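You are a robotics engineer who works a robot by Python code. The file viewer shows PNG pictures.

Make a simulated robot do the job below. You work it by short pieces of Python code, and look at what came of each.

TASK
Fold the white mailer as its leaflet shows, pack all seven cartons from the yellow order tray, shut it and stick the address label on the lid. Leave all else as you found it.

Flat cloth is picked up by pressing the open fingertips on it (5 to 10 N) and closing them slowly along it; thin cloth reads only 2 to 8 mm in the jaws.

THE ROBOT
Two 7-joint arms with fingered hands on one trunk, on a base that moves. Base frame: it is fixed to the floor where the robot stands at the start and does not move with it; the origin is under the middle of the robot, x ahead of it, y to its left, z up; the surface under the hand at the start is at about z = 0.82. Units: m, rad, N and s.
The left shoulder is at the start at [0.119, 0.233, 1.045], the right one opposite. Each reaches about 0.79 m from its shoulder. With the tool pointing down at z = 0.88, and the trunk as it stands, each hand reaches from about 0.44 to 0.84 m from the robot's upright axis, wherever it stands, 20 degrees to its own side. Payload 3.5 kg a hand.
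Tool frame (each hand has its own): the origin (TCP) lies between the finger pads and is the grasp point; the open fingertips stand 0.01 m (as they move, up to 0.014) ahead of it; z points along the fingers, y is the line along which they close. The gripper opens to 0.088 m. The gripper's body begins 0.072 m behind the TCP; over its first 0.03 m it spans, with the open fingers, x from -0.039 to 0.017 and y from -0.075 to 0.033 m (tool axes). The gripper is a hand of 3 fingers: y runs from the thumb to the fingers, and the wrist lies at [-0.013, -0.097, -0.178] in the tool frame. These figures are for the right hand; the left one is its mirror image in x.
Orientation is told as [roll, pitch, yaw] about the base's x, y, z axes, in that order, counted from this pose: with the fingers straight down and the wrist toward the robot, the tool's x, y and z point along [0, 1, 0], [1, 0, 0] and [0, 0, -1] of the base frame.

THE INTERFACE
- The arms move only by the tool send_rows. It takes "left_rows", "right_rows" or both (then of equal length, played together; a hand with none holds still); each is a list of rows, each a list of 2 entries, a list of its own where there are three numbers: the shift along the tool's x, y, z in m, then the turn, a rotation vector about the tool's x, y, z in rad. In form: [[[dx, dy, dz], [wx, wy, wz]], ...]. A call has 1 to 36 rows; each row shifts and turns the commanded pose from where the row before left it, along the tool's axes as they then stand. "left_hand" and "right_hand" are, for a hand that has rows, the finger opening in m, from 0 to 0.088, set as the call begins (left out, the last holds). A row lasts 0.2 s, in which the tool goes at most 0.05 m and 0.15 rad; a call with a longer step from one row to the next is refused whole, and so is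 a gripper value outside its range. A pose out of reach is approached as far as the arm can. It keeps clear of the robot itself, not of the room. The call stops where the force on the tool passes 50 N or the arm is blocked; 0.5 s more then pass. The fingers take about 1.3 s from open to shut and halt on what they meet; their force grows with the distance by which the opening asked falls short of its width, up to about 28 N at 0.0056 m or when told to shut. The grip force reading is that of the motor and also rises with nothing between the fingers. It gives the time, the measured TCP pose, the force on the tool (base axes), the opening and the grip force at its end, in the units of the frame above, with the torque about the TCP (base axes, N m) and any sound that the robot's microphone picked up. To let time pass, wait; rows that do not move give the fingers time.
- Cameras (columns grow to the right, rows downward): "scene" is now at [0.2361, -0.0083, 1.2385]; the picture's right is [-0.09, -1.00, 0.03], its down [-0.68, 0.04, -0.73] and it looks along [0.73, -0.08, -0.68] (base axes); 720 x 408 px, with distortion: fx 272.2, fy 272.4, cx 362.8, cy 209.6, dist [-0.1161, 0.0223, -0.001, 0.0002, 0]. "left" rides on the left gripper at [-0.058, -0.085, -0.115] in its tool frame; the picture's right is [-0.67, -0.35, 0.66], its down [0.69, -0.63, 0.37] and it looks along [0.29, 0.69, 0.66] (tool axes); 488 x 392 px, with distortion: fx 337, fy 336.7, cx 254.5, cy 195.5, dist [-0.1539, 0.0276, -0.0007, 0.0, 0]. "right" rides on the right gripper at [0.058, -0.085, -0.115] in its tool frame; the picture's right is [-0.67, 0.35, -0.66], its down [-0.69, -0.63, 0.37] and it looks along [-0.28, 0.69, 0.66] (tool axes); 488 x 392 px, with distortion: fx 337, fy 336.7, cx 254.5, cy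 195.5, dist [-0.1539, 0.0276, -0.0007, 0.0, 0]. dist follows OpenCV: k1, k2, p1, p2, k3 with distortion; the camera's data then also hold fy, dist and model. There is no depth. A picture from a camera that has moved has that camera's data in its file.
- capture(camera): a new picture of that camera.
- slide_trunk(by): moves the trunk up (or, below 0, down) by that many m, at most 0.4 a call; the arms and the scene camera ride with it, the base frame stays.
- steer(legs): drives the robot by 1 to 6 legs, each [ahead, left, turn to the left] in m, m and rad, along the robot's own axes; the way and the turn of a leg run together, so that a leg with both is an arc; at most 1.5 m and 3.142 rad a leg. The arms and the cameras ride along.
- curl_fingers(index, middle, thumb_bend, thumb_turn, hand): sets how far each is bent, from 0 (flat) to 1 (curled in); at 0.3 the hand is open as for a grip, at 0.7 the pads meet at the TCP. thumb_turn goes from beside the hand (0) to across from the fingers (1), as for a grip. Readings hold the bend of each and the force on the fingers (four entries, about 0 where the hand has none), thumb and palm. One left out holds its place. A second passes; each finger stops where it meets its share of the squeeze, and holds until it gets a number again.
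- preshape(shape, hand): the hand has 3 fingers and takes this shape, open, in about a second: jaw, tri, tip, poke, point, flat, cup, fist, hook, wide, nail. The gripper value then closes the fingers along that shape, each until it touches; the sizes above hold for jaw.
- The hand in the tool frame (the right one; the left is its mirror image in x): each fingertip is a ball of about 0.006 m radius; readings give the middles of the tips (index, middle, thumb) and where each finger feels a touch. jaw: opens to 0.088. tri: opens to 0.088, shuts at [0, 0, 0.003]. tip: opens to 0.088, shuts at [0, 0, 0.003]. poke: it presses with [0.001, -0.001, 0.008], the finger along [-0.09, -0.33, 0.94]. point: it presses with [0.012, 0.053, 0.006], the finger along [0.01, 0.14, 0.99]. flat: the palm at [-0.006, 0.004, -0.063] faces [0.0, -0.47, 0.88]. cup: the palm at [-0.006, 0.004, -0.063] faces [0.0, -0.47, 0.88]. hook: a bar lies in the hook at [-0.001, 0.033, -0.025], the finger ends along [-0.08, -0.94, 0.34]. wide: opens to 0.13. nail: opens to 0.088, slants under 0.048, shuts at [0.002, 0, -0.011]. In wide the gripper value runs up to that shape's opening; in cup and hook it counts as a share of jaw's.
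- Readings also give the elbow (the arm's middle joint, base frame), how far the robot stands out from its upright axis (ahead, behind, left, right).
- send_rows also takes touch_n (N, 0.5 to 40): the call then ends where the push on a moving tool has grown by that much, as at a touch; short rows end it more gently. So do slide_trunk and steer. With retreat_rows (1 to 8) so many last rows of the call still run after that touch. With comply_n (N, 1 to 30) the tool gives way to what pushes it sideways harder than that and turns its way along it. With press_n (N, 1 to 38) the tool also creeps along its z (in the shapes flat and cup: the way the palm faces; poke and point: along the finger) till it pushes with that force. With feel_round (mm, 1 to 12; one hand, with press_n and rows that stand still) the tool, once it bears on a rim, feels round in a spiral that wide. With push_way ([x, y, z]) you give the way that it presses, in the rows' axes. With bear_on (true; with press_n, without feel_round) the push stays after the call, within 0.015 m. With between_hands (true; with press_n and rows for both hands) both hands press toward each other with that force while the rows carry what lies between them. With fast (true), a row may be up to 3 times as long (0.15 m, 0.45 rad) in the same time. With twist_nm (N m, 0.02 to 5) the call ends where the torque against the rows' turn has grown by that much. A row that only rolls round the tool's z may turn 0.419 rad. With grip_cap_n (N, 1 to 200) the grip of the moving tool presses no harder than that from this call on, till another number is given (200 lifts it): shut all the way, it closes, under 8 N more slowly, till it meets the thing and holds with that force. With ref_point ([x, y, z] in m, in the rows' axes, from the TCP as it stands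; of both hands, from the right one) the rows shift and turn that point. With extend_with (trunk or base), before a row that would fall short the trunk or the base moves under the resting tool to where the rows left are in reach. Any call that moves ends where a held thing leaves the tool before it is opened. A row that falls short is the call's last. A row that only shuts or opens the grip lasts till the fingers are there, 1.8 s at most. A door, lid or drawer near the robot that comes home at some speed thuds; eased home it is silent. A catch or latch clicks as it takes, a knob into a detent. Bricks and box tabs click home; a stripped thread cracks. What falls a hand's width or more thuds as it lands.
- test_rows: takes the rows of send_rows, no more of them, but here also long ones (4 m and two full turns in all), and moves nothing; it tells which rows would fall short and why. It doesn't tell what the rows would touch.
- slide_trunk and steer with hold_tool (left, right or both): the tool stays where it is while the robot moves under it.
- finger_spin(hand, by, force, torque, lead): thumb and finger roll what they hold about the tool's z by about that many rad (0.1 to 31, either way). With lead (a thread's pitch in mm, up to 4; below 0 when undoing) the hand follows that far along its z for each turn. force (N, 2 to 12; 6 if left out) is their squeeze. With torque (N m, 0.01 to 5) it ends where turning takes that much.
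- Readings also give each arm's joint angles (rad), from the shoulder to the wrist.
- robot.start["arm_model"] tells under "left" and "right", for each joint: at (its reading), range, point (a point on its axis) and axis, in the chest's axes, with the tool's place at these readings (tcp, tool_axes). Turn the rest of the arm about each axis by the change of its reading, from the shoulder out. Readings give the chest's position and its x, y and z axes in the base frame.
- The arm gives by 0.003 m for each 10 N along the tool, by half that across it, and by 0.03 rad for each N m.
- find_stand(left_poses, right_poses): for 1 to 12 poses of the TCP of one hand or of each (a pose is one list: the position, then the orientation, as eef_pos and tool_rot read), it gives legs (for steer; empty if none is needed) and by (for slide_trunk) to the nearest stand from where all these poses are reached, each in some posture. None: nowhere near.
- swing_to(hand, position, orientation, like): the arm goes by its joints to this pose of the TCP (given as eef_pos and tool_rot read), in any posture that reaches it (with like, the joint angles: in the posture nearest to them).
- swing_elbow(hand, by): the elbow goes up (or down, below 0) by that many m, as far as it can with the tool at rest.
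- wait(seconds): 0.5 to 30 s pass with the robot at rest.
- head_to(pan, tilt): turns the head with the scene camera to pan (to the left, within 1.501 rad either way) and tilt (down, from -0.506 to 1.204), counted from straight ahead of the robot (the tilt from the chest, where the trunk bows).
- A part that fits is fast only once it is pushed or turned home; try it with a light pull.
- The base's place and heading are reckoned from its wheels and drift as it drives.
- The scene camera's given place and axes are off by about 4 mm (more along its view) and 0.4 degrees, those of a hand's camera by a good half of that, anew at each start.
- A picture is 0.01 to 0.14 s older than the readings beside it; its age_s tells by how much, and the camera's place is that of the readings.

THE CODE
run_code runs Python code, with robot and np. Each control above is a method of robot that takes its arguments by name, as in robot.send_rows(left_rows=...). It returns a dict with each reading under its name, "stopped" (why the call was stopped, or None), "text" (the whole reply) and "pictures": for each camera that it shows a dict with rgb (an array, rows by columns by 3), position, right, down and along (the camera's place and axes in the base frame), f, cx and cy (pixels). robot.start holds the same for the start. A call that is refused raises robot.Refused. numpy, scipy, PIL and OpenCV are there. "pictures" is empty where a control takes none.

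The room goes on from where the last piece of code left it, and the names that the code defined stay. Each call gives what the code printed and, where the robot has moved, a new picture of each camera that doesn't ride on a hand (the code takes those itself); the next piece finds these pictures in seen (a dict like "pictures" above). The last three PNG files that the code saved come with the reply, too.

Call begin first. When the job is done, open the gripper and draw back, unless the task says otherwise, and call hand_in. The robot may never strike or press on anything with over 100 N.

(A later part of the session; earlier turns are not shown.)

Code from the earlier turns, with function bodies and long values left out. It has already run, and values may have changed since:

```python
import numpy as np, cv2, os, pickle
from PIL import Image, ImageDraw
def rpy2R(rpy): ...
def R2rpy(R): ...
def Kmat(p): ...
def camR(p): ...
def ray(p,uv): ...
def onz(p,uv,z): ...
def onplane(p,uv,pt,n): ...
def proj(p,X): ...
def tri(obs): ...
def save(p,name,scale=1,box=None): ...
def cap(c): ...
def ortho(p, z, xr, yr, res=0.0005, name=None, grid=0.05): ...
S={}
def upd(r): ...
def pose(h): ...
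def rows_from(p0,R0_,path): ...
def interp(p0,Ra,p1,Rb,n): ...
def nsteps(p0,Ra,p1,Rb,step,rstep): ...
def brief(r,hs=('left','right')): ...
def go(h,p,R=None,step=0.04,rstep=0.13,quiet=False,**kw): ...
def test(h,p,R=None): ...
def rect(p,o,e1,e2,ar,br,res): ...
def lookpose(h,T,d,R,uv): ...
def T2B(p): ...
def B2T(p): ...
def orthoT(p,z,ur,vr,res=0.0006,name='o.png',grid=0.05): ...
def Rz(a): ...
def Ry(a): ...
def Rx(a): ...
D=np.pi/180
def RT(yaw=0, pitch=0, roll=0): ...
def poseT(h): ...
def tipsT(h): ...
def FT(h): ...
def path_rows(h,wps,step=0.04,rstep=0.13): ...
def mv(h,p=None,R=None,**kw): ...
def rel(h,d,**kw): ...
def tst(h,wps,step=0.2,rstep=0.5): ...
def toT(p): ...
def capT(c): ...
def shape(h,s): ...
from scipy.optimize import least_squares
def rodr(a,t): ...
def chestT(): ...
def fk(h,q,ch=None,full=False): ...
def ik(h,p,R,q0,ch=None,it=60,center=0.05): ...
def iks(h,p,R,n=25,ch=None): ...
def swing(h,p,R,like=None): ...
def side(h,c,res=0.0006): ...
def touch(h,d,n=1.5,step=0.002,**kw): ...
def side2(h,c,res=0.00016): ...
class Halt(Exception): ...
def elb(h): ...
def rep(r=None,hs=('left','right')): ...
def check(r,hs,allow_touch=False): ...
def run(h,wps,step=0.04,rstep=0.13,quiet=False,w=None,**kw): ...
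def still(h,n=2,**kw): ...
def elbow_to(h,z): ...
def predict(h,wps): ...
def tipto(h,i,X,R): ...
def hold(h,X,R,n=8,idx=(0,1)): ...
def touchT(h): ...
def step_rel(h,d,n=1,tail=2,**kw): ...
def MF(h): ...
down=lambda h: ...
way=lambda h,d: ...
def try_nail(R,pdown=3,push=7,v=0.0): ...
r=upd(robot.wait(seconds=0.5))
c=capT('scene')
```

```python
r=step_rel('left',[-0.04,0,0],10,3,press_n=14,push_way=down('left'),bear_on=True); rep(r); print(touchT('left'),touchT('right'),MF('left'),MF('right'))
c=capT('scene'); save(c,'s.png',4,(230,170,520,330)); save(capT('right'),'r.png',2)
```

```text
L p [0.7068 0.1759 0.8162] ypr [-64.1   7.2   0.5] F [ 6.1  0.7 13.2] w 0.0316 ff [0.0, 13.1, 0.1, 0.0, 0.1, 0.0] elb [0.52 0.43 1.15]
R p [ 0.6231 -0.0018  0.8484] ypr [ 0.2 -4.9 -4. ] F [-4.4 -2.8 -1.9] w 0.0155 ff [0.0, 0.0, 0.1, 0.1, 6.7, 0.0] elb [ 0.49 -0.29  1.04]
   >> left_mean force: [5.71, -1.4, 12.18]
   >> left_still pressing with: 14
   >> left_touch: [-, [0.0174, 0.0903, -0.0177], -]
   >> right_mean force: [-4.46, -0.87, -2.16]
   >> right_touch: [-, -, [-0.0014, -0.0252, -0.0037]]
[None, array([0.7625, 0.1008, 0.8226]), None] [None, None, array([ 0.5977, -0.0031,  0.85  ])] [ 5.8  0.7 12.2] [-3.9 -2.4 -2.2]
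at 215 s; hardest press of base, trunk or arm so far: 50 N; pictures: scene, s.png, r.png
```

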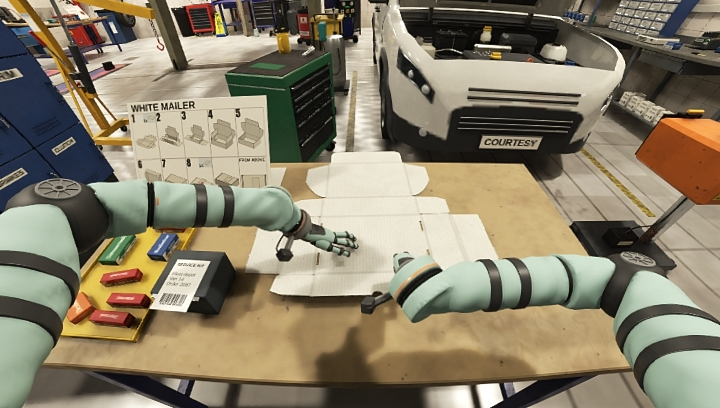

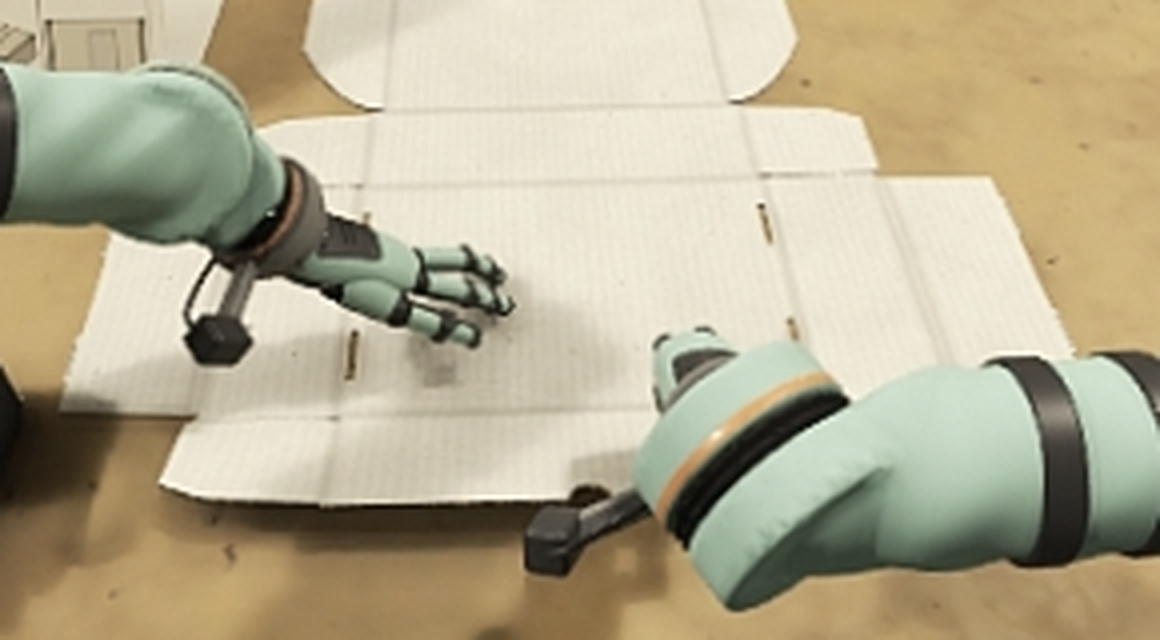

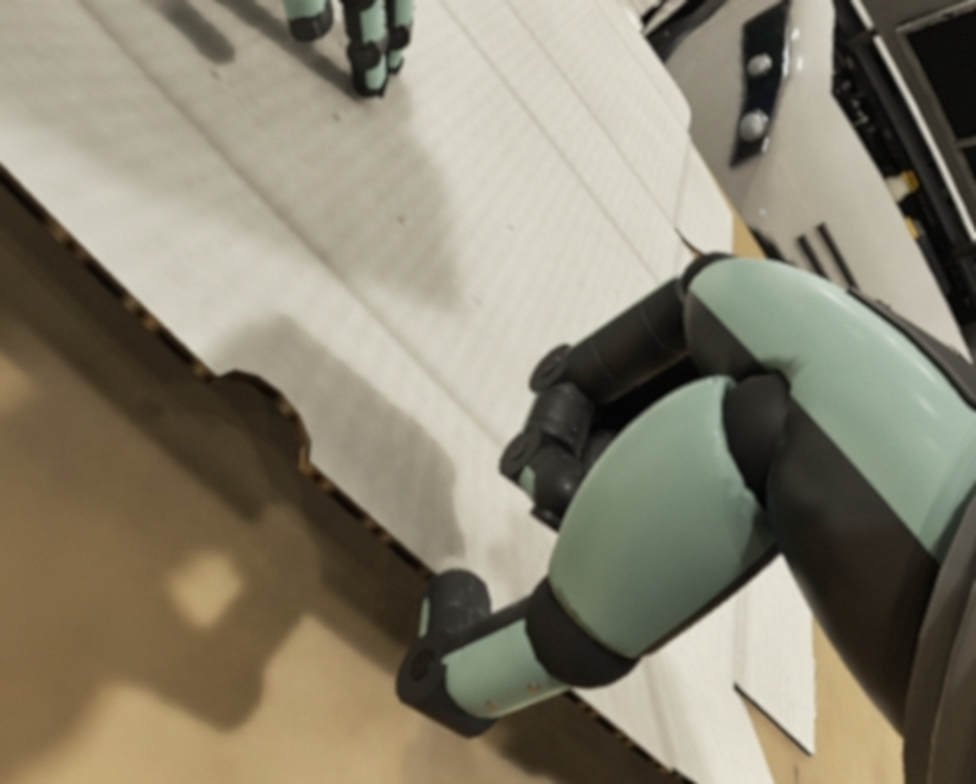

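```python
H=np.array([0.669,0,0.8215])
def wall_state():
    t=touchT('right'); c=t[2] if len(t) and t[2] is not None else tipsT('right')[2]+[0.004,0,-0.005]
    d=c-H; a=np.arctan2(d[2],-d[0]); F=MF('right'); 
    return a,np.hypot(d[0],d[2]),-(F[0]*np.sin(a)+F[2]*np.cos(a)),-(F[0]*np.cos(a)-F[2]*np.sin(a))
for i in range(6):
    a,rad,ft,fr=wall_state(); a+=0.04
    r=step_rel('right',[0.007*np.sin(a),0,0.007*np.cos(a)],4,3,press_n=3,push_way=way('right',[np.cos(a),0,-np.sin(a)]))
    a,rad,ft,fr=wall_state()
    print('ang %.0f r %.4f Ft %.1f Fr %.1f'%(a/D,rad,ft,fr),tipsT('right')[2],MF('right'),S['right_finger forces'][4],MF('left'))
    if S['right_finger forces'][4]<0.5: break
c=capT('scene'); save(c,'s.png',4,(230,170,520,330)); save(capT('right'),'r.png',2)
```

```text
ang 27 r 0.0767 Ft 4.1 Fr 2.7 [ 0.5961 -0.001   0.8621] [-4.3 -1.8 -2.4] 6.3 [ 5.8  0.4 13.5]
ang 32 r 0.0770 Ft 4.1 Fr 2.8 [0.5995 0.     0.8688] [-4.5 -2.5 -2. ] 5.6 [ 5.5  0.4 13. ]
ang 37 r 0.0769 Ft 4.2 Fr 2.9 [ 0.603  -0.0004  0.8734] [-4.8 -1.5 -1.6] 6.2 [ 5.5  0.8 13. ]
ang 42 r 0.0769 Ft 3.7 Fr 2.4 [ 0.6077 -0.0006  0.8798] [-4.3 -0.5 -1.1] 6.4 [ 5.   0.7 13.4]
ang 48 r 0.0764 Ft 4.4 Fr 2.4 [0.6135 0.0004 0.884 ] [-4.9 -1.1 -1.1] 7.0 [ 5.5 -0.  13. ]
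ang 53 r 0.0783 Ft 3.7 Fr 2.5 [0.6176 0.0012 0.8893] [-4.5 -0.2 -0.2] 6.7 [ 5.1  0.1 13.4]
at 225 s; hardest press of base, trunk or arm so far: 50 N; pictures: scene, s.png, r.png
```

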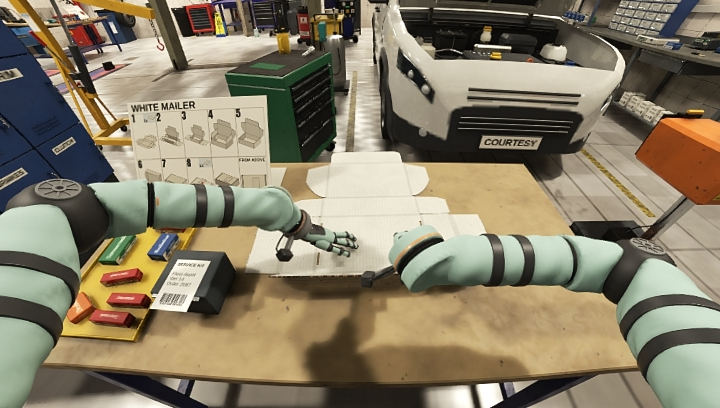

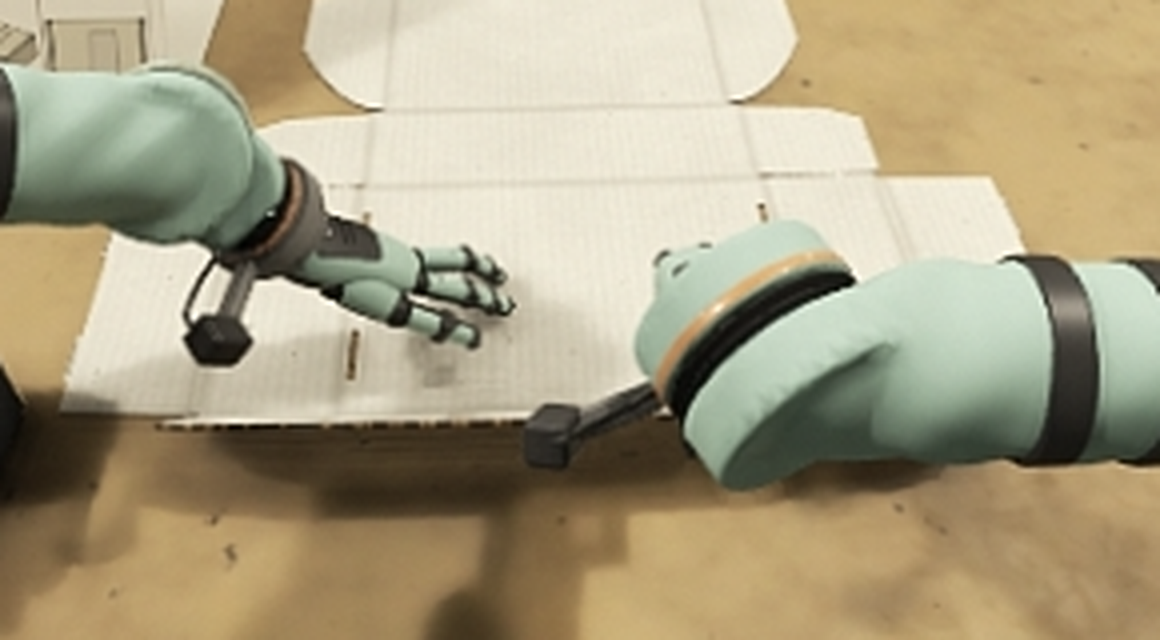

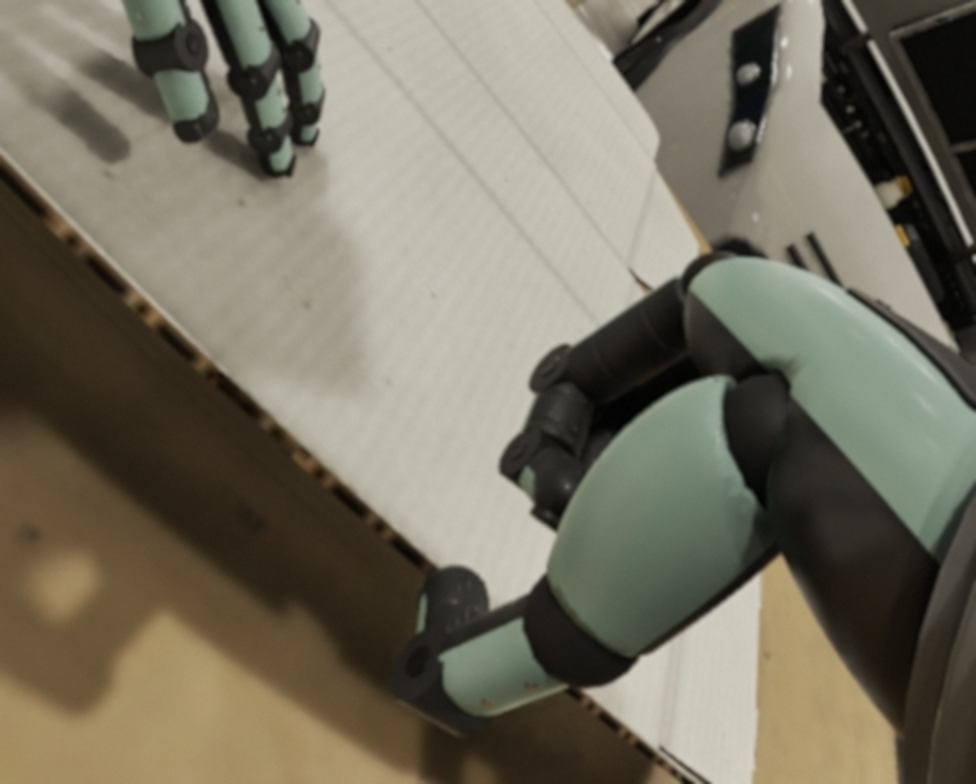

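```python
r=step_rel('right',[-0.03,0,0.0],6,2); rep(r,('right',))
r=rel('right',[-0.02,0,0.0])
c=capT('scene'); cr=capT('right'); save(c,'s.png',4,(230,170,520,330)); save(cr,'r.png',2)
def wall_pts(H,a,vs,L=0.077): return np.array([[H[0]-L*np.cos(a*D),v,H[2]+L*np.sin(a*D)] for v in vs])
for a in range(20,60,5): print(a,proj(c,wall_pts(H,a,[0.058]))*4-np.array([230,170])*4,proj(cr,wall_pts(H,a,[0.068]))*2)
```

```text
R p [ 0.6194 -0.0004  0.8807] ypr [ 0.1 -4.8 -4. ] F [ 0.1  0.4 -0.7] w 0.013 ff [0.0, 0.0, 0.1, 0.1, 0.1, 0.1] elb [ 0.49 -0.28  1.06]
   >> left_mean force: [5.11, -0.9, 13.48]
   >> left_still pressing with: 14
   >> left_touch: [-, [0.0168, 0.0891, -0.0169], -]
   >> right_mean force: [-0.04, 0.13, 0.04]
R p [0.5991 0.0002 0.8817] ypr [ 0.1 -4.9 -4. ] F [ 0.9  0.4 -0.2] w 0.013 ff [0.0, 0.1, 0.0, 0.0, 0.0, 0.2] elb [ 0.49 -0.29  1.05]
   >> left_still pressing with: 14
   >> left_touch: [-, [0.0168, 0.0902, -0.0173], -]
20 [576.7768 503.9184] [183.0259 365.3896]
25 [577.0255 493.1601] [201.4091 347.967 ]
30 [577.2331 481.5887] [221.412  329.2317]
35 [577.3965 469.3169] [242.7118 309.5209]
40 [577.5135 456.4696] [264.9152 289.2234]
45 [577.5822 443.1825] [287.5774 268.7594]
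50 [577.6016 429.5988] [310.2276 248.5547]
55 [577.5715 415.8668] [332.3976 229.0151]
at 227 s; hardest press of base, trunk or arm so far: 50 N; pictures: scene, s.png, r.png
```

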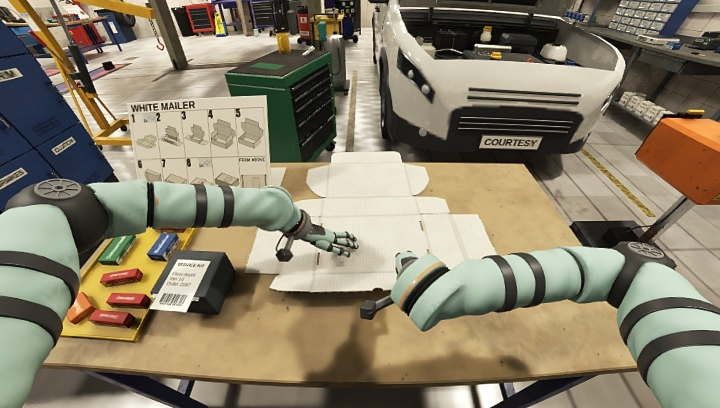

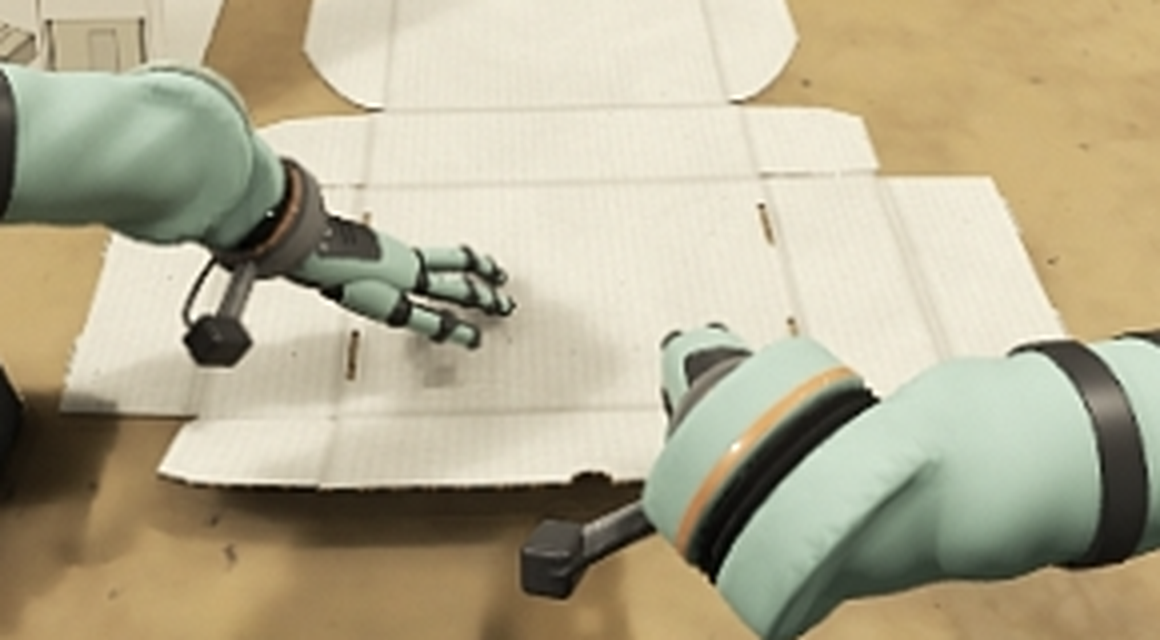

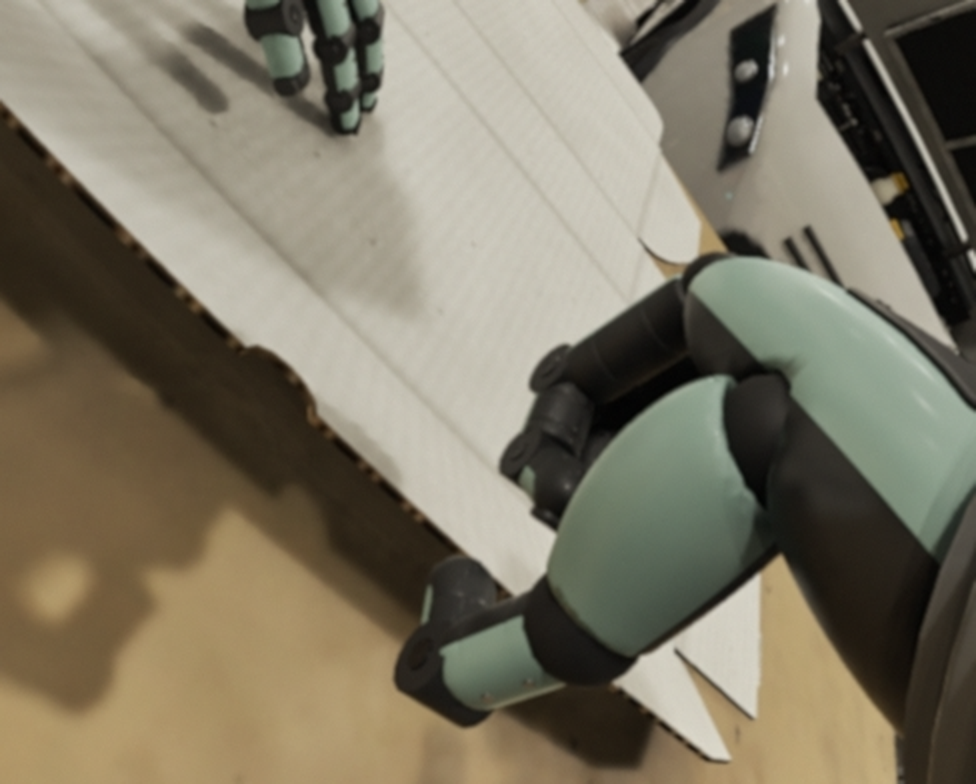

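```python
rel('left',[0,0,0.05],quiet=True); shape('left','jaw'); still('left',6,left_hand=0.02)
R=RT(-70,0)
mv('left',[0.778,0.125,0.86],R,quiet=True); mv('left',[0.778,0.125,0.835],R,step=0.01,quiet=True)
r=still('left',8,press_n=18,bear_on=True); rep(r,('left',)); print(touchT('left'))
upd(robot.curl_fingers(index=0.0,middle=0.0,hand='right')); upd(robot.wait(seconds=2)); print(S['right_fingertips'])
c=capT('scene'); ortho(c,0.8225,(0.55,0.95),(-0.26,0.38),0.0005,'a.png');
```

```text
L p [0.7772 0.1255 0.8329] ypr [-69.7  -0.1   0.1] F [-1.1  2.5 17.3] w 0.0202 ff [1.9, 0.3, 0.0, 0.0, 15.0, 0.0] elb [0.53 0.38 1.1 ]
   >> left_mean force: [0.19, 1.82, 15.37]
   >> left_still pressing with: 18
   >> left_touch: [[-0.0076, 0.0153, 0.0094], [0.0064, 0.0148, 0.0093], [-0.0028, -0.0204, 0.01]]
   >> right_mean force: [0.06, 0.14, 0.07]
[array([0.7754, 0.1085, 0.8235]), array([0.7884, 0.1138, 0.8236]), array([0.7676, 0.1436, 0.8229])]
[[0.0102, 0.0808, -0.02], [-0.0088, 0.0889, -0.0164], [0.0018, -0.0274, -0.0111]]
at 239 s; hardest press of base, trunk or arm so far: 50 N; pictures: scene, a.png
```

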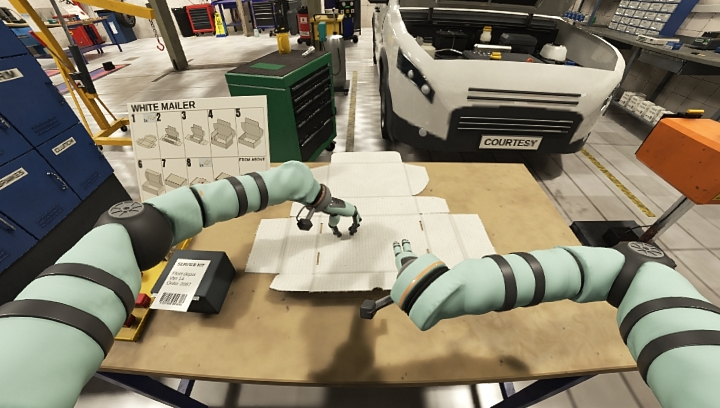

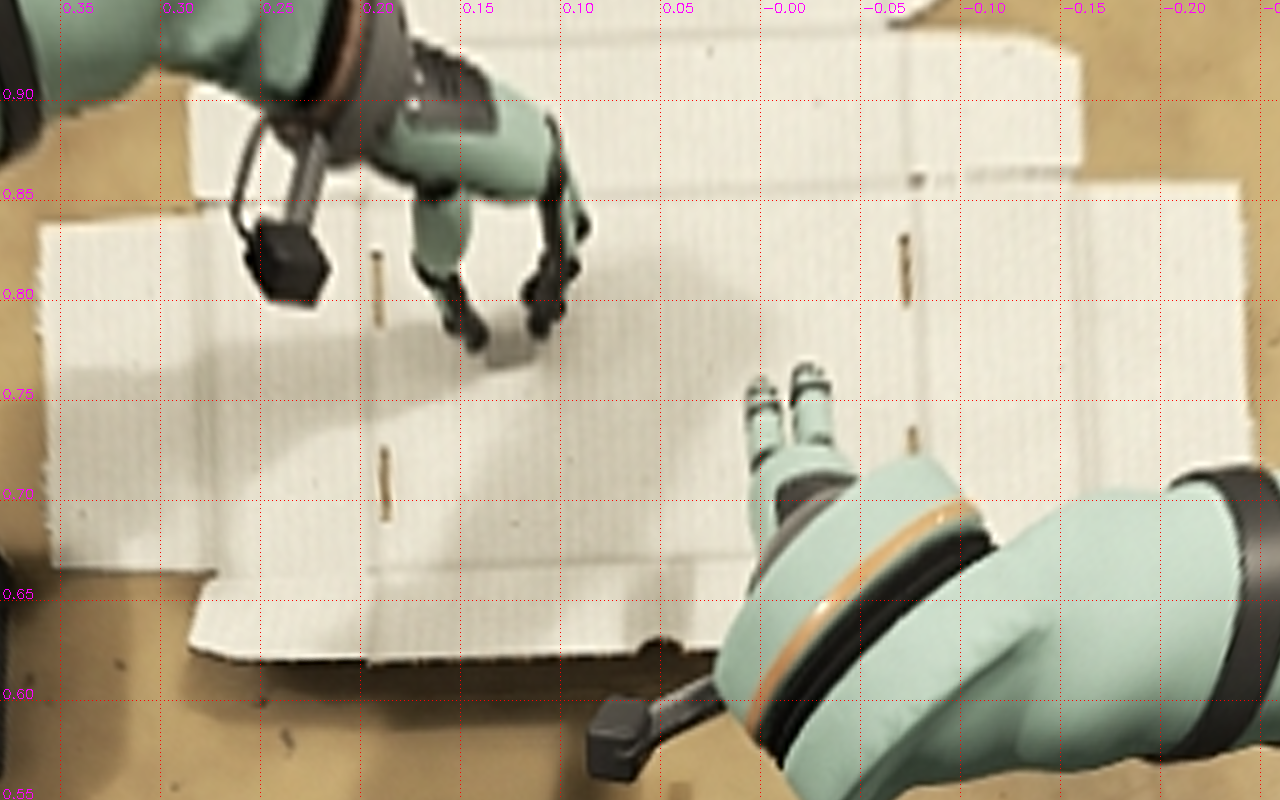

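```python
H=np.array([0.670,0.02,0.8215])
def arcpt(H,a,r,off,out=np.array([-1.,0,0])):
    a=a*D; z=np.array([0,0,1.])
    return H+r*(np.cos(a)*out+np.sin(a)*z)+off*(np.sin(a)*out-np.cos(a)*z)
R=RT(2,0)
run('right',[(tipto('right',2,[0.575,0.02,0.88],R),R),(tipto('right',2,[0.575,0.02,0.843],R),R)])
mv('right',tipto('right',2,arcpt(H,26,0.070,0.0075),R),R,step=0.008)
t0=np.array(S['right_fingertips'][2])
for a0 in range(26,112,15):
    a1=min(a0+15,116)
    run('right',[(arcpt(H,a,0.069,0.0075)-R@t0,R) for a in np.linspace(a0,a1,6)[1:]],quiet=True)
    t=touchT('right'); print(a1,tipsT('right')[2],FT('right').round(1),S['right_finger forces'],t[2:] ,FT('left').round(1))
    if np.linalg.norm(FT('right'))>12: break
c=capT('scene'); save(c,'s.png',4,(230,170,520,330)); save(capT('right'),'r.png',2)
```

```text
R p [0.604  0.0205 0.8309] ypr [ 1.7 -0.1  0. ] F [-0.6 -0.3 -0.4] w 0.0933 ff [0.0, 0.1, 0.0, 0.0, 0.0, 0.1] elb [ 0.49 -0.28  1.02]
   >> left_still pressing with: 18
   >> left_touch: [[-0.0081, 0.0194, 0.0096], -, [-0.0027, -0.0218, 0.0104]]
R p [0.6308 0.0206 0.8347] ypr [ 2.3  0.1 -0.1] F [0.2 0.2 0.3] w 0.0933 ff [0.0, 0.1, 0.0, 0.0, 0.1, 0.1] elb [ 0.49 -0.28  1.03]
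   >> left_still pressing with: 18
   >> left_touch: [[-0.0076, 0.0166, 0.0099], [0.0066, 0.0151, 0.0103], [-0.0027, -0.0206, 0.0098]]
41 [0.6122 0.0198 0.8598] [-2.3 -0.1 -2.1] [0.0, 0.0, 0.1, 0.0, 2.1, 0.0] [array([0.6169, 0.0193, 0.8635])] [ 0.2  0.6 18.3]
56 [0.6225 0.0182 0.8749] [-1.6 -0.4 -3.3] [0.0, 0.0, 0.1, 0.0, 3.9, 0.0] [array([0.6256, 0.019 , 0.8769])] [-0.3  1.6 19.2]
71 [0.6392 0.0168 0.8847] [-3.4 -1.4 -2.9] [0.0, 0.0, 0.0, 0.1, 4.4, 0.0] [array([0.6431, 0.0175, 0.8853])] [ 0.7  1.  15.8]
86 [0.6548 0.0188 0.8898] [-4.  -0.8 -1.9] [0.0, 0.1, 0.0, 0.1, 4.0, 0.0] [array([0.6604, 0.0195, 0.89  ])] [-0.5  1.1 19.1]
101 [0.6736 0.0208 0.8902] [-3.9 -0.7 -0.7] [0.0, 0.1, 0.0, 0.1, 3.9, 0.0] [array([0.6775, 0.0198, 0.8899])] [ 0.2 -0.5 18.8]
116 [0.6912 0.0191 0.888 ] [-4.   1.   0.2] [0.1, 0.0, 0.1, 0.0, 4.2, 0.0] [array([0.6959, 0.0163, 0.881 ])] [ 1.6 -0.  18.6]
at 250 s; hardest press of base, trunk or arm so far: 50 N; pictures: scene, s.png, r.png
```

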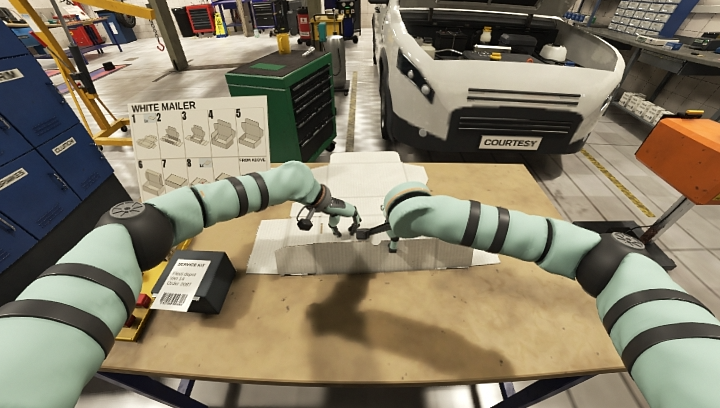

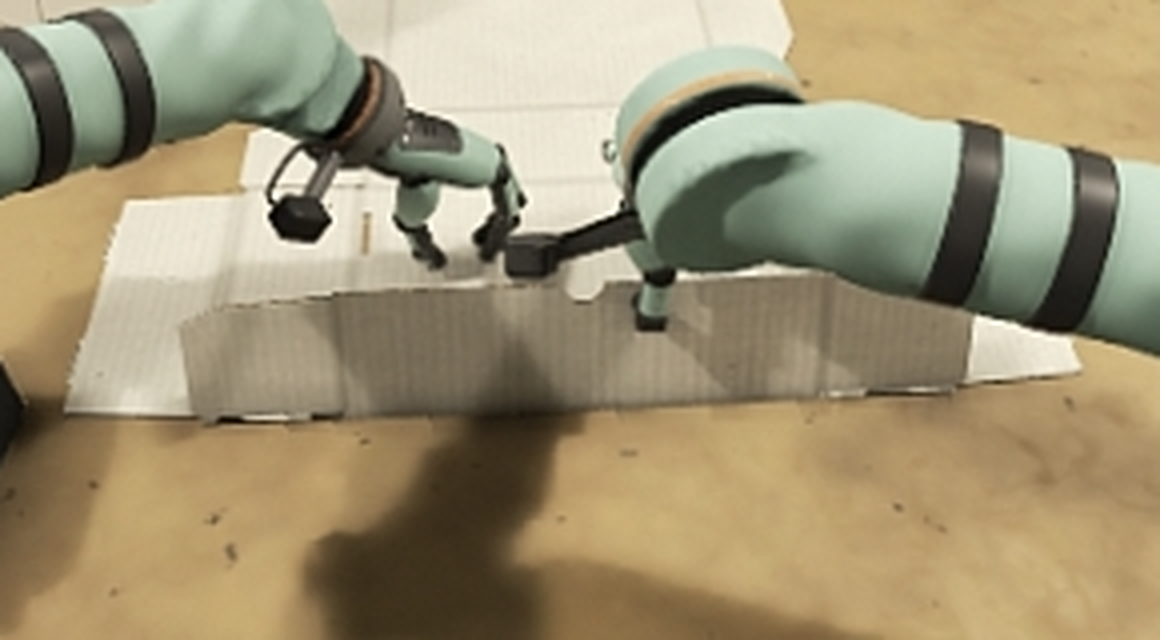

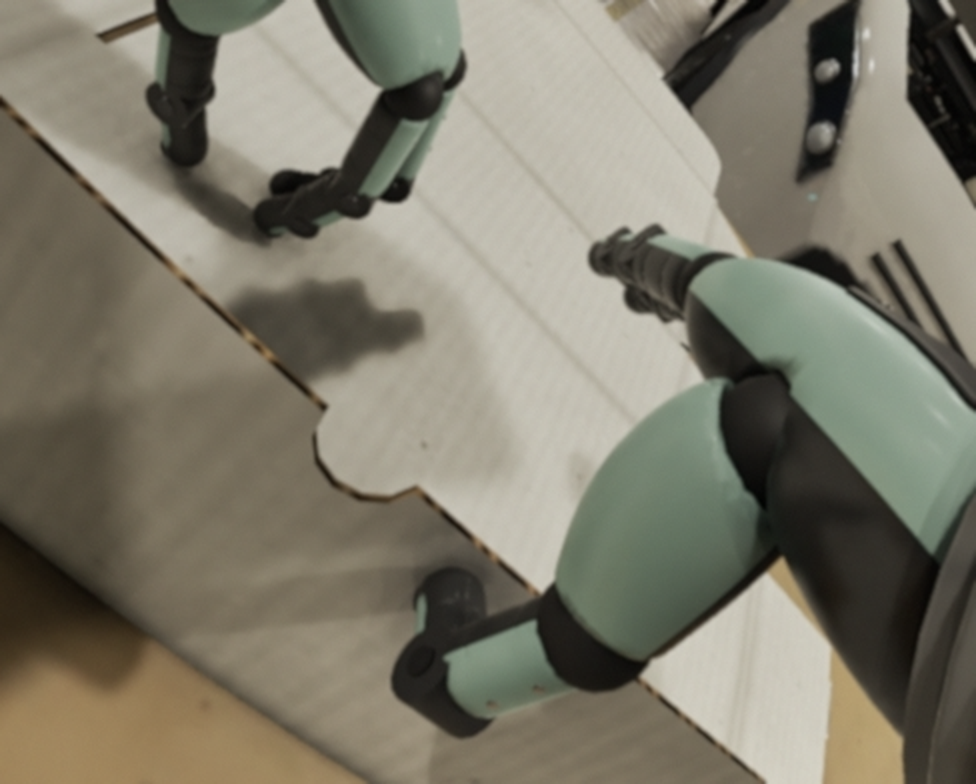

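```python
h6=r'''
M=dict(u=0.7625,v=0.058,yaw=2.0,front=92,back=0,lid=0,tuck=0,eFL=0,eFR=0,eBL=0,eBR=0,sL=0,sR=0,pL=0,pR=0,iL=0,iR=0,wL=0,wR=0)
G=dict(hw=0.135,hl=0.0915,h=0.078,ew=0.1335,lid=0.175,lw=0.126,tuck=0.073,sp=0.007,inn=0.076,z=0.8218)
def child(F,x,y,rot,ang):
    # frame: origin o, axes R (x away from the hinge, z = inner normal)
    o,R=F; return (o+R@np.array([x,y,0]), R@Rz(rot*D)@Ry(-ang*D))
def frames(M):
    g=G; B=(np.array([M['u'],M['v'],g['z']]),Rz(M['yaw']*D)); F={'base':B}
    F['front']=child(B,-g['hl'],0,180,M['front']); F['back']=child(B,g['hl'],0,0,M['back'])
    F['lid']=child(F['back'],g['h'],0,0,M['lid']); F['tuck']=child(F['lid'],g['lid'],0,0,M['tuck'])
    for s,n in((1,'L'),(-1,'R')):
        F['eF'+n]=child(F['front'],0,-s*g['ew'],-s*90,M['eF'+n]); F['eB'+n]=child(F['back'],0,s*g['ew'],s*90,M['eB'+n])
        F['s'+n]=child(B,0,s*g['hw'],s*90,M['s'+n]); F['p'+n]=child(F['s'+n],g['h'],0,0,M['p'+n]); F['i'+n]=child(F['p'+n],g['sp'],0,0,M['i'+n])
        F['w'+n]=child(F['lid'],0,s*g['lw'],s*90,M['w'+n])
    return F
def polys():
    g=G; rc=lambda a,b,w:[(a,-w),(b,-w),(b,w),(a,w)]
    P={'base':rc(-g['hl'],g['hl'],g['hw']),'front':rc(0,g['h'],g['ew']),'back':rc(0,g['h'],g['ew']),'lid':rc(0,g['lid'],g['lw']),
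       'tuck':[(0,-.123),(.058,-.121),(g['tuck'],-.108),(g['tuck'],.108),(.058,.121),(0,.123)]}
    ear=[(0,.003),(.082,.003),(.086,.007),(.086,.060),(.062,.072),(0,.076)]
    wing=[(0,.003),(.02,.008),(.045,.035),(.068,.078),(.068,.150),(0,.172)]
    for s,n in((1,'L'),(-1,'R')):
        P['eF'+n]=[(x,s*y) for x,y in ear]; P['eB'+n]=[(x,-s*y) for x,y in ear]; P['w'+n]=[(x,-s*y) for x,y in wing]
        P['s'+n]=rc(0,g['h'],.092); P['p'+n]=rc(0,g['sp'],.089); P['i'+n]=[(0,-.089),(g['inn'],-.0865),(g['inn'],.0865),(0,.089)]
    return P
def P3(M,name,x,y,z=0):
    o,R=frames(M)[name]; return o+R@np.array([x,y,z])
def overlay(c,M,name='a.png',scale=4,box=None,only=None):
    if box is None:
        if c['rgb'].shape[1]>600:
            F=frames(M);P=polys(); pts=np.vstack([proj(c,[F[k][0]+F[k][1]@np.array([x,y,0]) for x,y in P[k]]) for k in P])
            lo=np.maximum(pts.min(0)-20,0).astype(int); hi=np.minimum(pts.max(0)+20,[720,408]).astype(int); box=(lo[0],lo[1],hi[0],hi[1])
        else: box=(0,0,488,392)
        scale=min(1300/(box[2]-box[0]),1000/(box[3]-box[1]))
    im=Image.fromarray(c['rgb']).crop(box); im=np.array(im.resize((int(im.width*scale),int(im.height*scale)),Image.LANCZOS))
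    F=frames(M);P=polys()
    for k in P:
        if only and k not in only: continue
        o,R=F[k]; pts=np.array([o+R@np.array([x,y,0]) for x,y in P[k]])
        for a,b in zip(pts,np.roll(pts,1,0)):
            n=max(2,int(np.linalg.norm(a-b)/0.004)); L=a+(b-a)*np.linspace(0,1,n)[:,None]
            cc=(L-c['position'])@camR(c); ok=(cc[:,2]>0.02)&(np.hypot(cc[:,0],cc[:,1])<1.8*cc[:,2])
            if ok.sum()<2: continue
            for q in (proj(c,L[ok])+0.5-np.array(box[:2]))*scale-0.5: cv2.circle(im,(int(round(q[0])),int(round(q[1]))),1,(255,0,0),-1)
    Image.fromarray(im).save(name)
    return box,scale
'''
open('/workdir/h6.py','w').write(h6); exec(h6)
for a in(108,100,94,90,86,80):
    mv('right',arcpt(H,a,0.069,0.0075)-R@t0,R,step=0.005,quiet=True); print(a,S['right_finger forces'][4],touchT('right')[2:])
rel('right',[-0.02,0,0.04],quiet=True); mv('right',[0.60,-0.15,0.98],RT(30),quiet=True)
c=capT('scene'); print(overlay(c,M,'a.png')); cr=capT('right'); overlay(cr,M,'b.png');
```

```text
108 2.5 [array([0.6876, 0.0182, 0.886 ])]
100 1.5 [array([0.678 , 0.0184, 0.8905])]
94 1.2 [array([0.6727, 0.0191, 0.8894])]
90 0.9 [array([0.6691, 0.018 , 0.8905])]
86 0.6 [array([0.6624, 0.0185, 0.8896])]
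80 0.2 [array([0.6575, 0.0214, 0.8906])]
((np.int64(225), np.int64(131), np.int64(518), np.int64(293)), np.float64(4.436860068259386))
at 258 s; hardest press of base, trunk or arm so far: 50 N; pictures: scene, a.png, b.png
```

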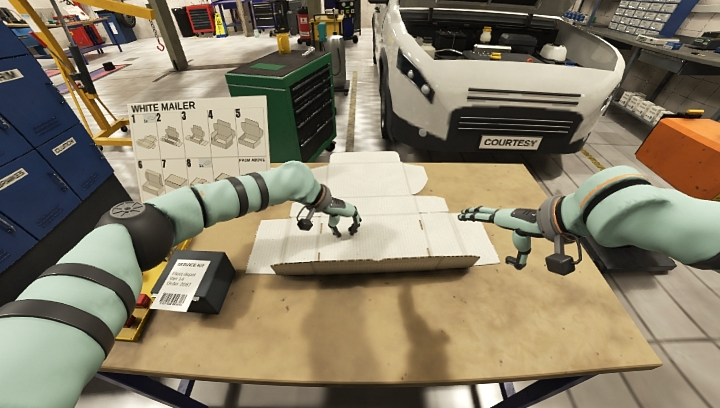

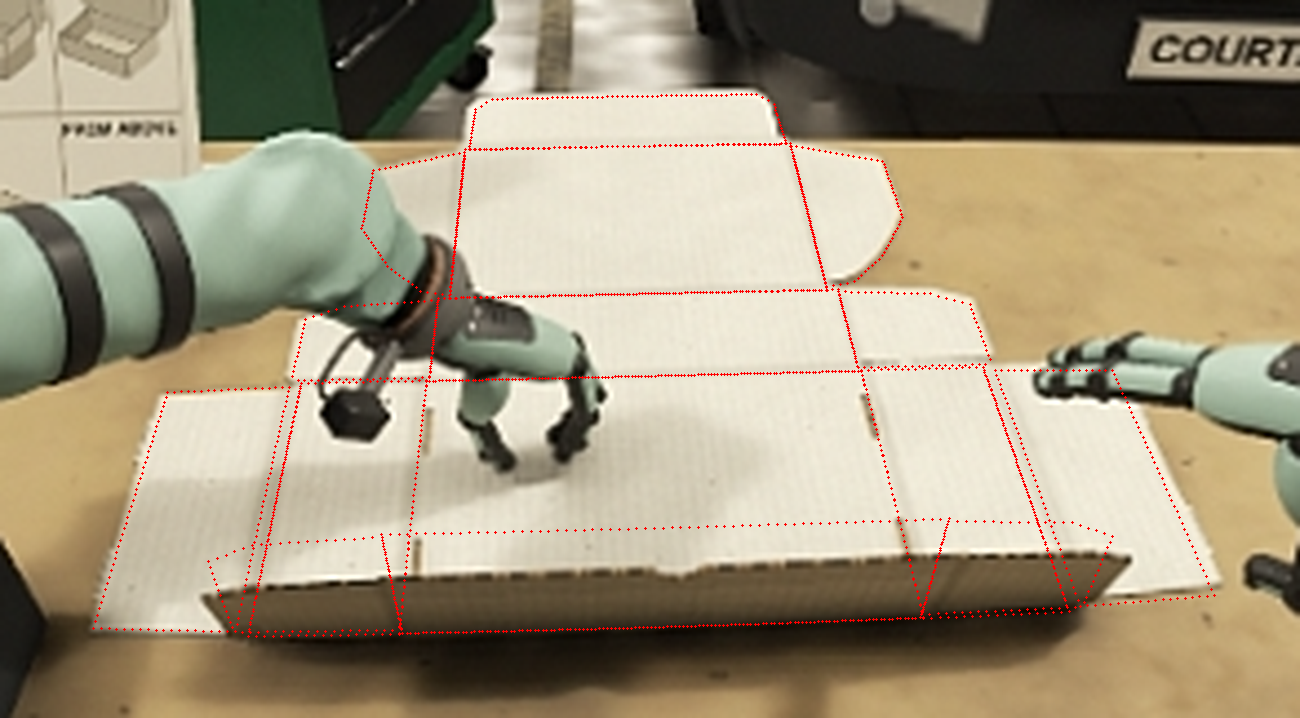

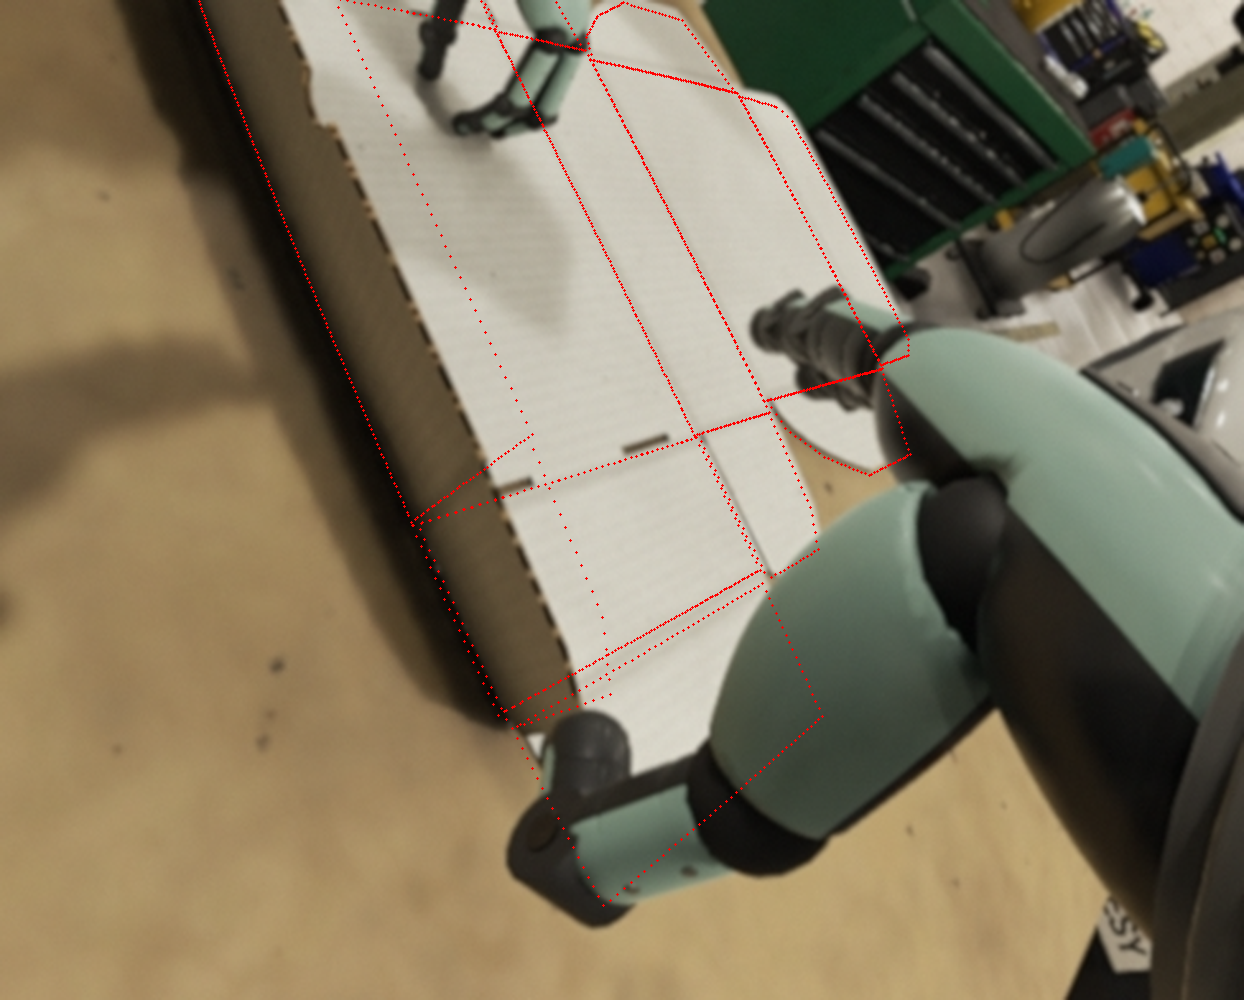

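```python
def fit(obs,keys,M0=None,show=True):
    M0=dict(M if M0 is None else M0)
    sc=np.array([0.001 if k in('u','v') else 1. for k in keys])
    def res(x):
        m=dict(M0); m.update(zip(keys,x*sc)); return np.concatenate([proj(c,P3(m,n,x_,y_))-np.array(uv) for c,n,(x_,y_),uv in obs])
    s=least_squares(res,np.array([M0[k] for k in keys])/sc); M0.update(zip(keys,map(float,s.x*sc)))
    if show: print({k:round(M0[k],4) for k in keys},'res',np.abs(s.fun).max().round(1))
    return M0
def px(bs,x,y): return ((x+0.5)/bs[1]+bs[0][0]-0.5,(y+0.5)/bs[1]+bs[0][1]-0.5)
bs=((225,131),4.43686)
fit([(c,'eFL',(.086,.06),px(bs,201,595)),(c,'eFR',(.086,-.06),px(bs,1132,561))],['front'])
R=RT(2,0)
run('right',[(tipto('right',2,[0.62,0.02,0.93],R),R),(arcpt(H,68,0.069,0.0075)-R@t0,R)],quiet=True)
run('right',[(arcpt(H,a,0.069,0.0075)-R@t0,R) for a in np.arange(72,117,4)],quiet=True)
for a in(124,130,136):
    mv('right',arcpt(H,a,0.069,0.0075)-R@t0,R,step=0.004,quiet=True); print(a,S['right_finger forces'][4],FT('right').round(1),touchT('right')[2:])
upd(robot.wait(seconds=2)); print(S['right_finger forces'][4],MF('right'))
run('right',[(arcpt(H,a,0.069,0.0075)-R@t0,R) for a in np.arange(130,75,-6)],quiet=True)
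rel('right',[-0.02,0,0.04],quiet=True); mv('right',[0.60,-0.15,0.98],RT(30),quiet=True)
M['front']=92
c=capT('scene'); bs=overlay(c,M,'a.png'); print(bs)
```

```text
{'front': 75.7023} res 2.2
124 3.7 [-3.3  0.3  1.8] [array([0.7023, 0.0167, 0.8764])]
130 4.6 [-4.9  1.3  2.1] [array([0.7088, 0.0172, 0.8732])]
136 6.2 [-5.4  0.5  3.7] [array([0.7163, 0.0161, 0.8669])]
5.8 [-4.8  0.3  3.4]
((np.int64(225), np.int64(132), np.int64(518), np.int64(294)), np.float64(4.436860068259386))
at 274 s; hardest press of base, trunk or arm so far: 50 N; pictures: scene, a.png
```

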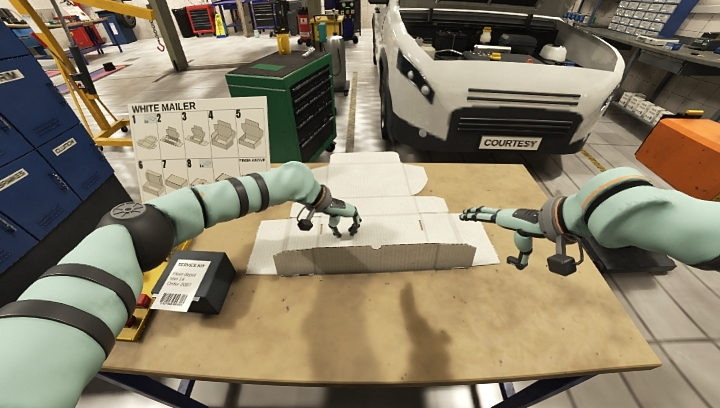

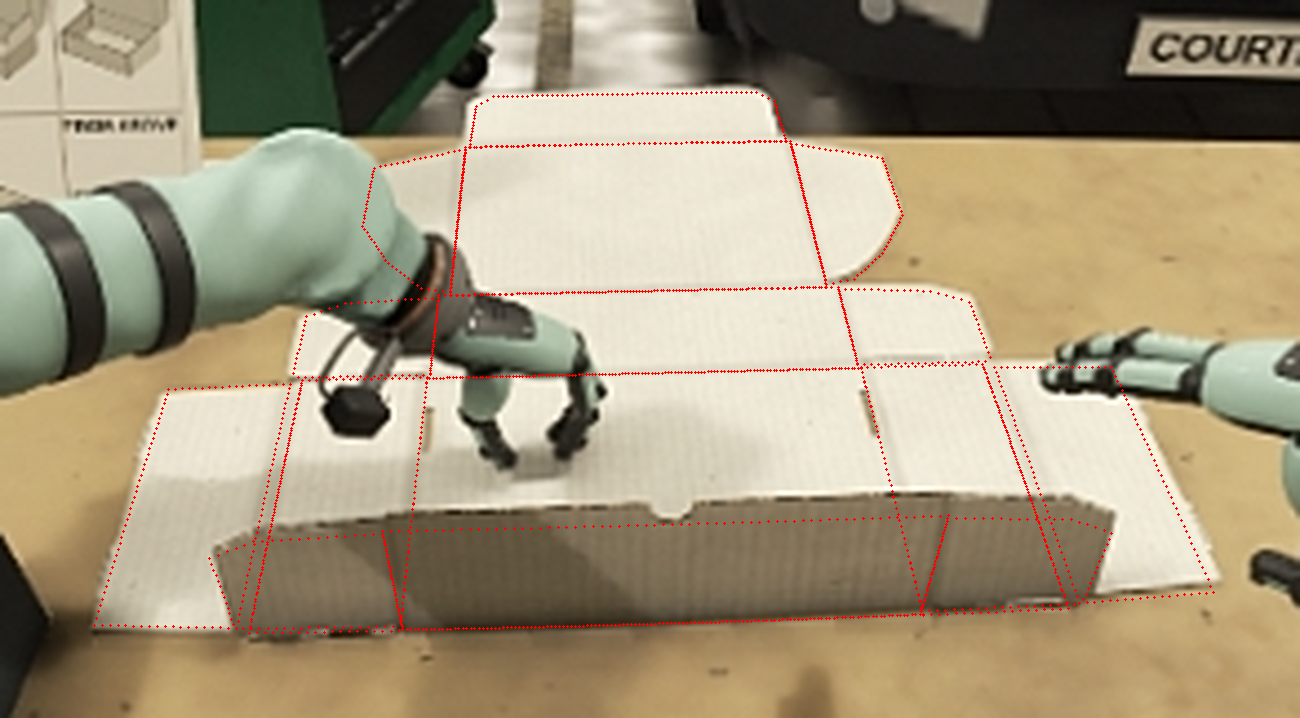

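```python
M['front']=98
rel('left',[0,0,0.12],quiet=True)
shape('right','jaw')
def run2(wl,wr,step=0.04,rstep=0.13,quiet=False,**kw):
    # equal numbers of waypoints for both hands
    pl,Rl=poseT('left'); pr,Rr=poseT('right'); sl=(pl,Rl); sr=(pr,Rr); Pl=[];Pr=[]
    for (a,A),(b,B) in zip(wl,wr):
        a=pl if a is None else np.array(a,float); A=Rl if A is None else A; b=pr if b is None else np.array(b,float); B=Rr if B is None else B
        n=max(nsteps(pl,Rl,a,A,step,rstep),nsteps(pr,Rr,b,B,step,rstep))
        Pl+=interp(pl,Rl,a,A,n); Pr+=interp(pr,Rr,b,B,n); pl,Rl,pr,Rr=a,A,b,B
    L=rows_from(*sl,Pl); Rr_=rows_from(*sr,Pr)
    for i in range(0,len(L),36):
        r=upd(robot.send_rows(left_rows=L[i:i+36],right_rows=Rr_[i:i+36],**kw)); check(r,('left','right'),'touch_n' in kw)
        if r['stopped']: break
    if not quiet: rep(r)
    return r
R=RT(2,8)
gl=P3(M,'front',0.052,-0.11); gr=P3(M,'front',0.052,0.11); print(gl,gr)
print(predict('left',[(gl+[0,0,0.08],R),(gl,R),(gl+[-0.07,0.02,0],R)]),predict('right',[(gr+[0,0,0.08],R),(gr,R),(gr+[-0.07,0.02,0],R)]))
run2([(gl-0.07*R[:,2],R)],[(gr-0.07*R[:,2],R)],left_hand=0.04,right_hand=0.04)
cl=capT('left');cr=capT('right'); overlay(cl,M,'a.png'); overlay(cr,M,'b.png');
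```

```text
[0.6744 0.165  0.8733] [ 0.6821 -0.0549  0.8733]
{'elb': array([0.5 , 0.37, 1.29]), 'zmin': np.float64(1.18), 'margin': 0.29, 'err': np.float64(0.0), 'q': array([ 2.18,  0.74, -2.28,  2.14,  1.21, -0.94,  2.4 ])} {'elb': array([ 0.48, -0.33,  1.07]), 'zmin': np.float64(1.073), 'margin': 0.27, 'err': np.float64(0.0), 'q': array([ 1.22,  0.93, -1.17,  2.14,  1.37, -1.79,  1.98])}
L p [0.6837 0.1674 0.9413] ypr [2.3 7.6 0.1] F [-0.  -0.2  0.3] w 0.0369 ff [0.1, 0.1, 0.0, 0.0, 0.1, 0.0] elb [0.49 0.37 1.31]
R p [ 0.692  -0.0549  0.9434] ypr [2.3 8.3 0.3] F [ 0.1 -0.4 -0.1] w 0.0391 ff [0.0, 0.0, 0.0, 0.0, 0.1, 0.0] elb [ 0.49 -0.33  1.12]
at 278 s; hardest press of base, trunk or arm so far: 50 N; pictures: scene, a.png, b.png
```

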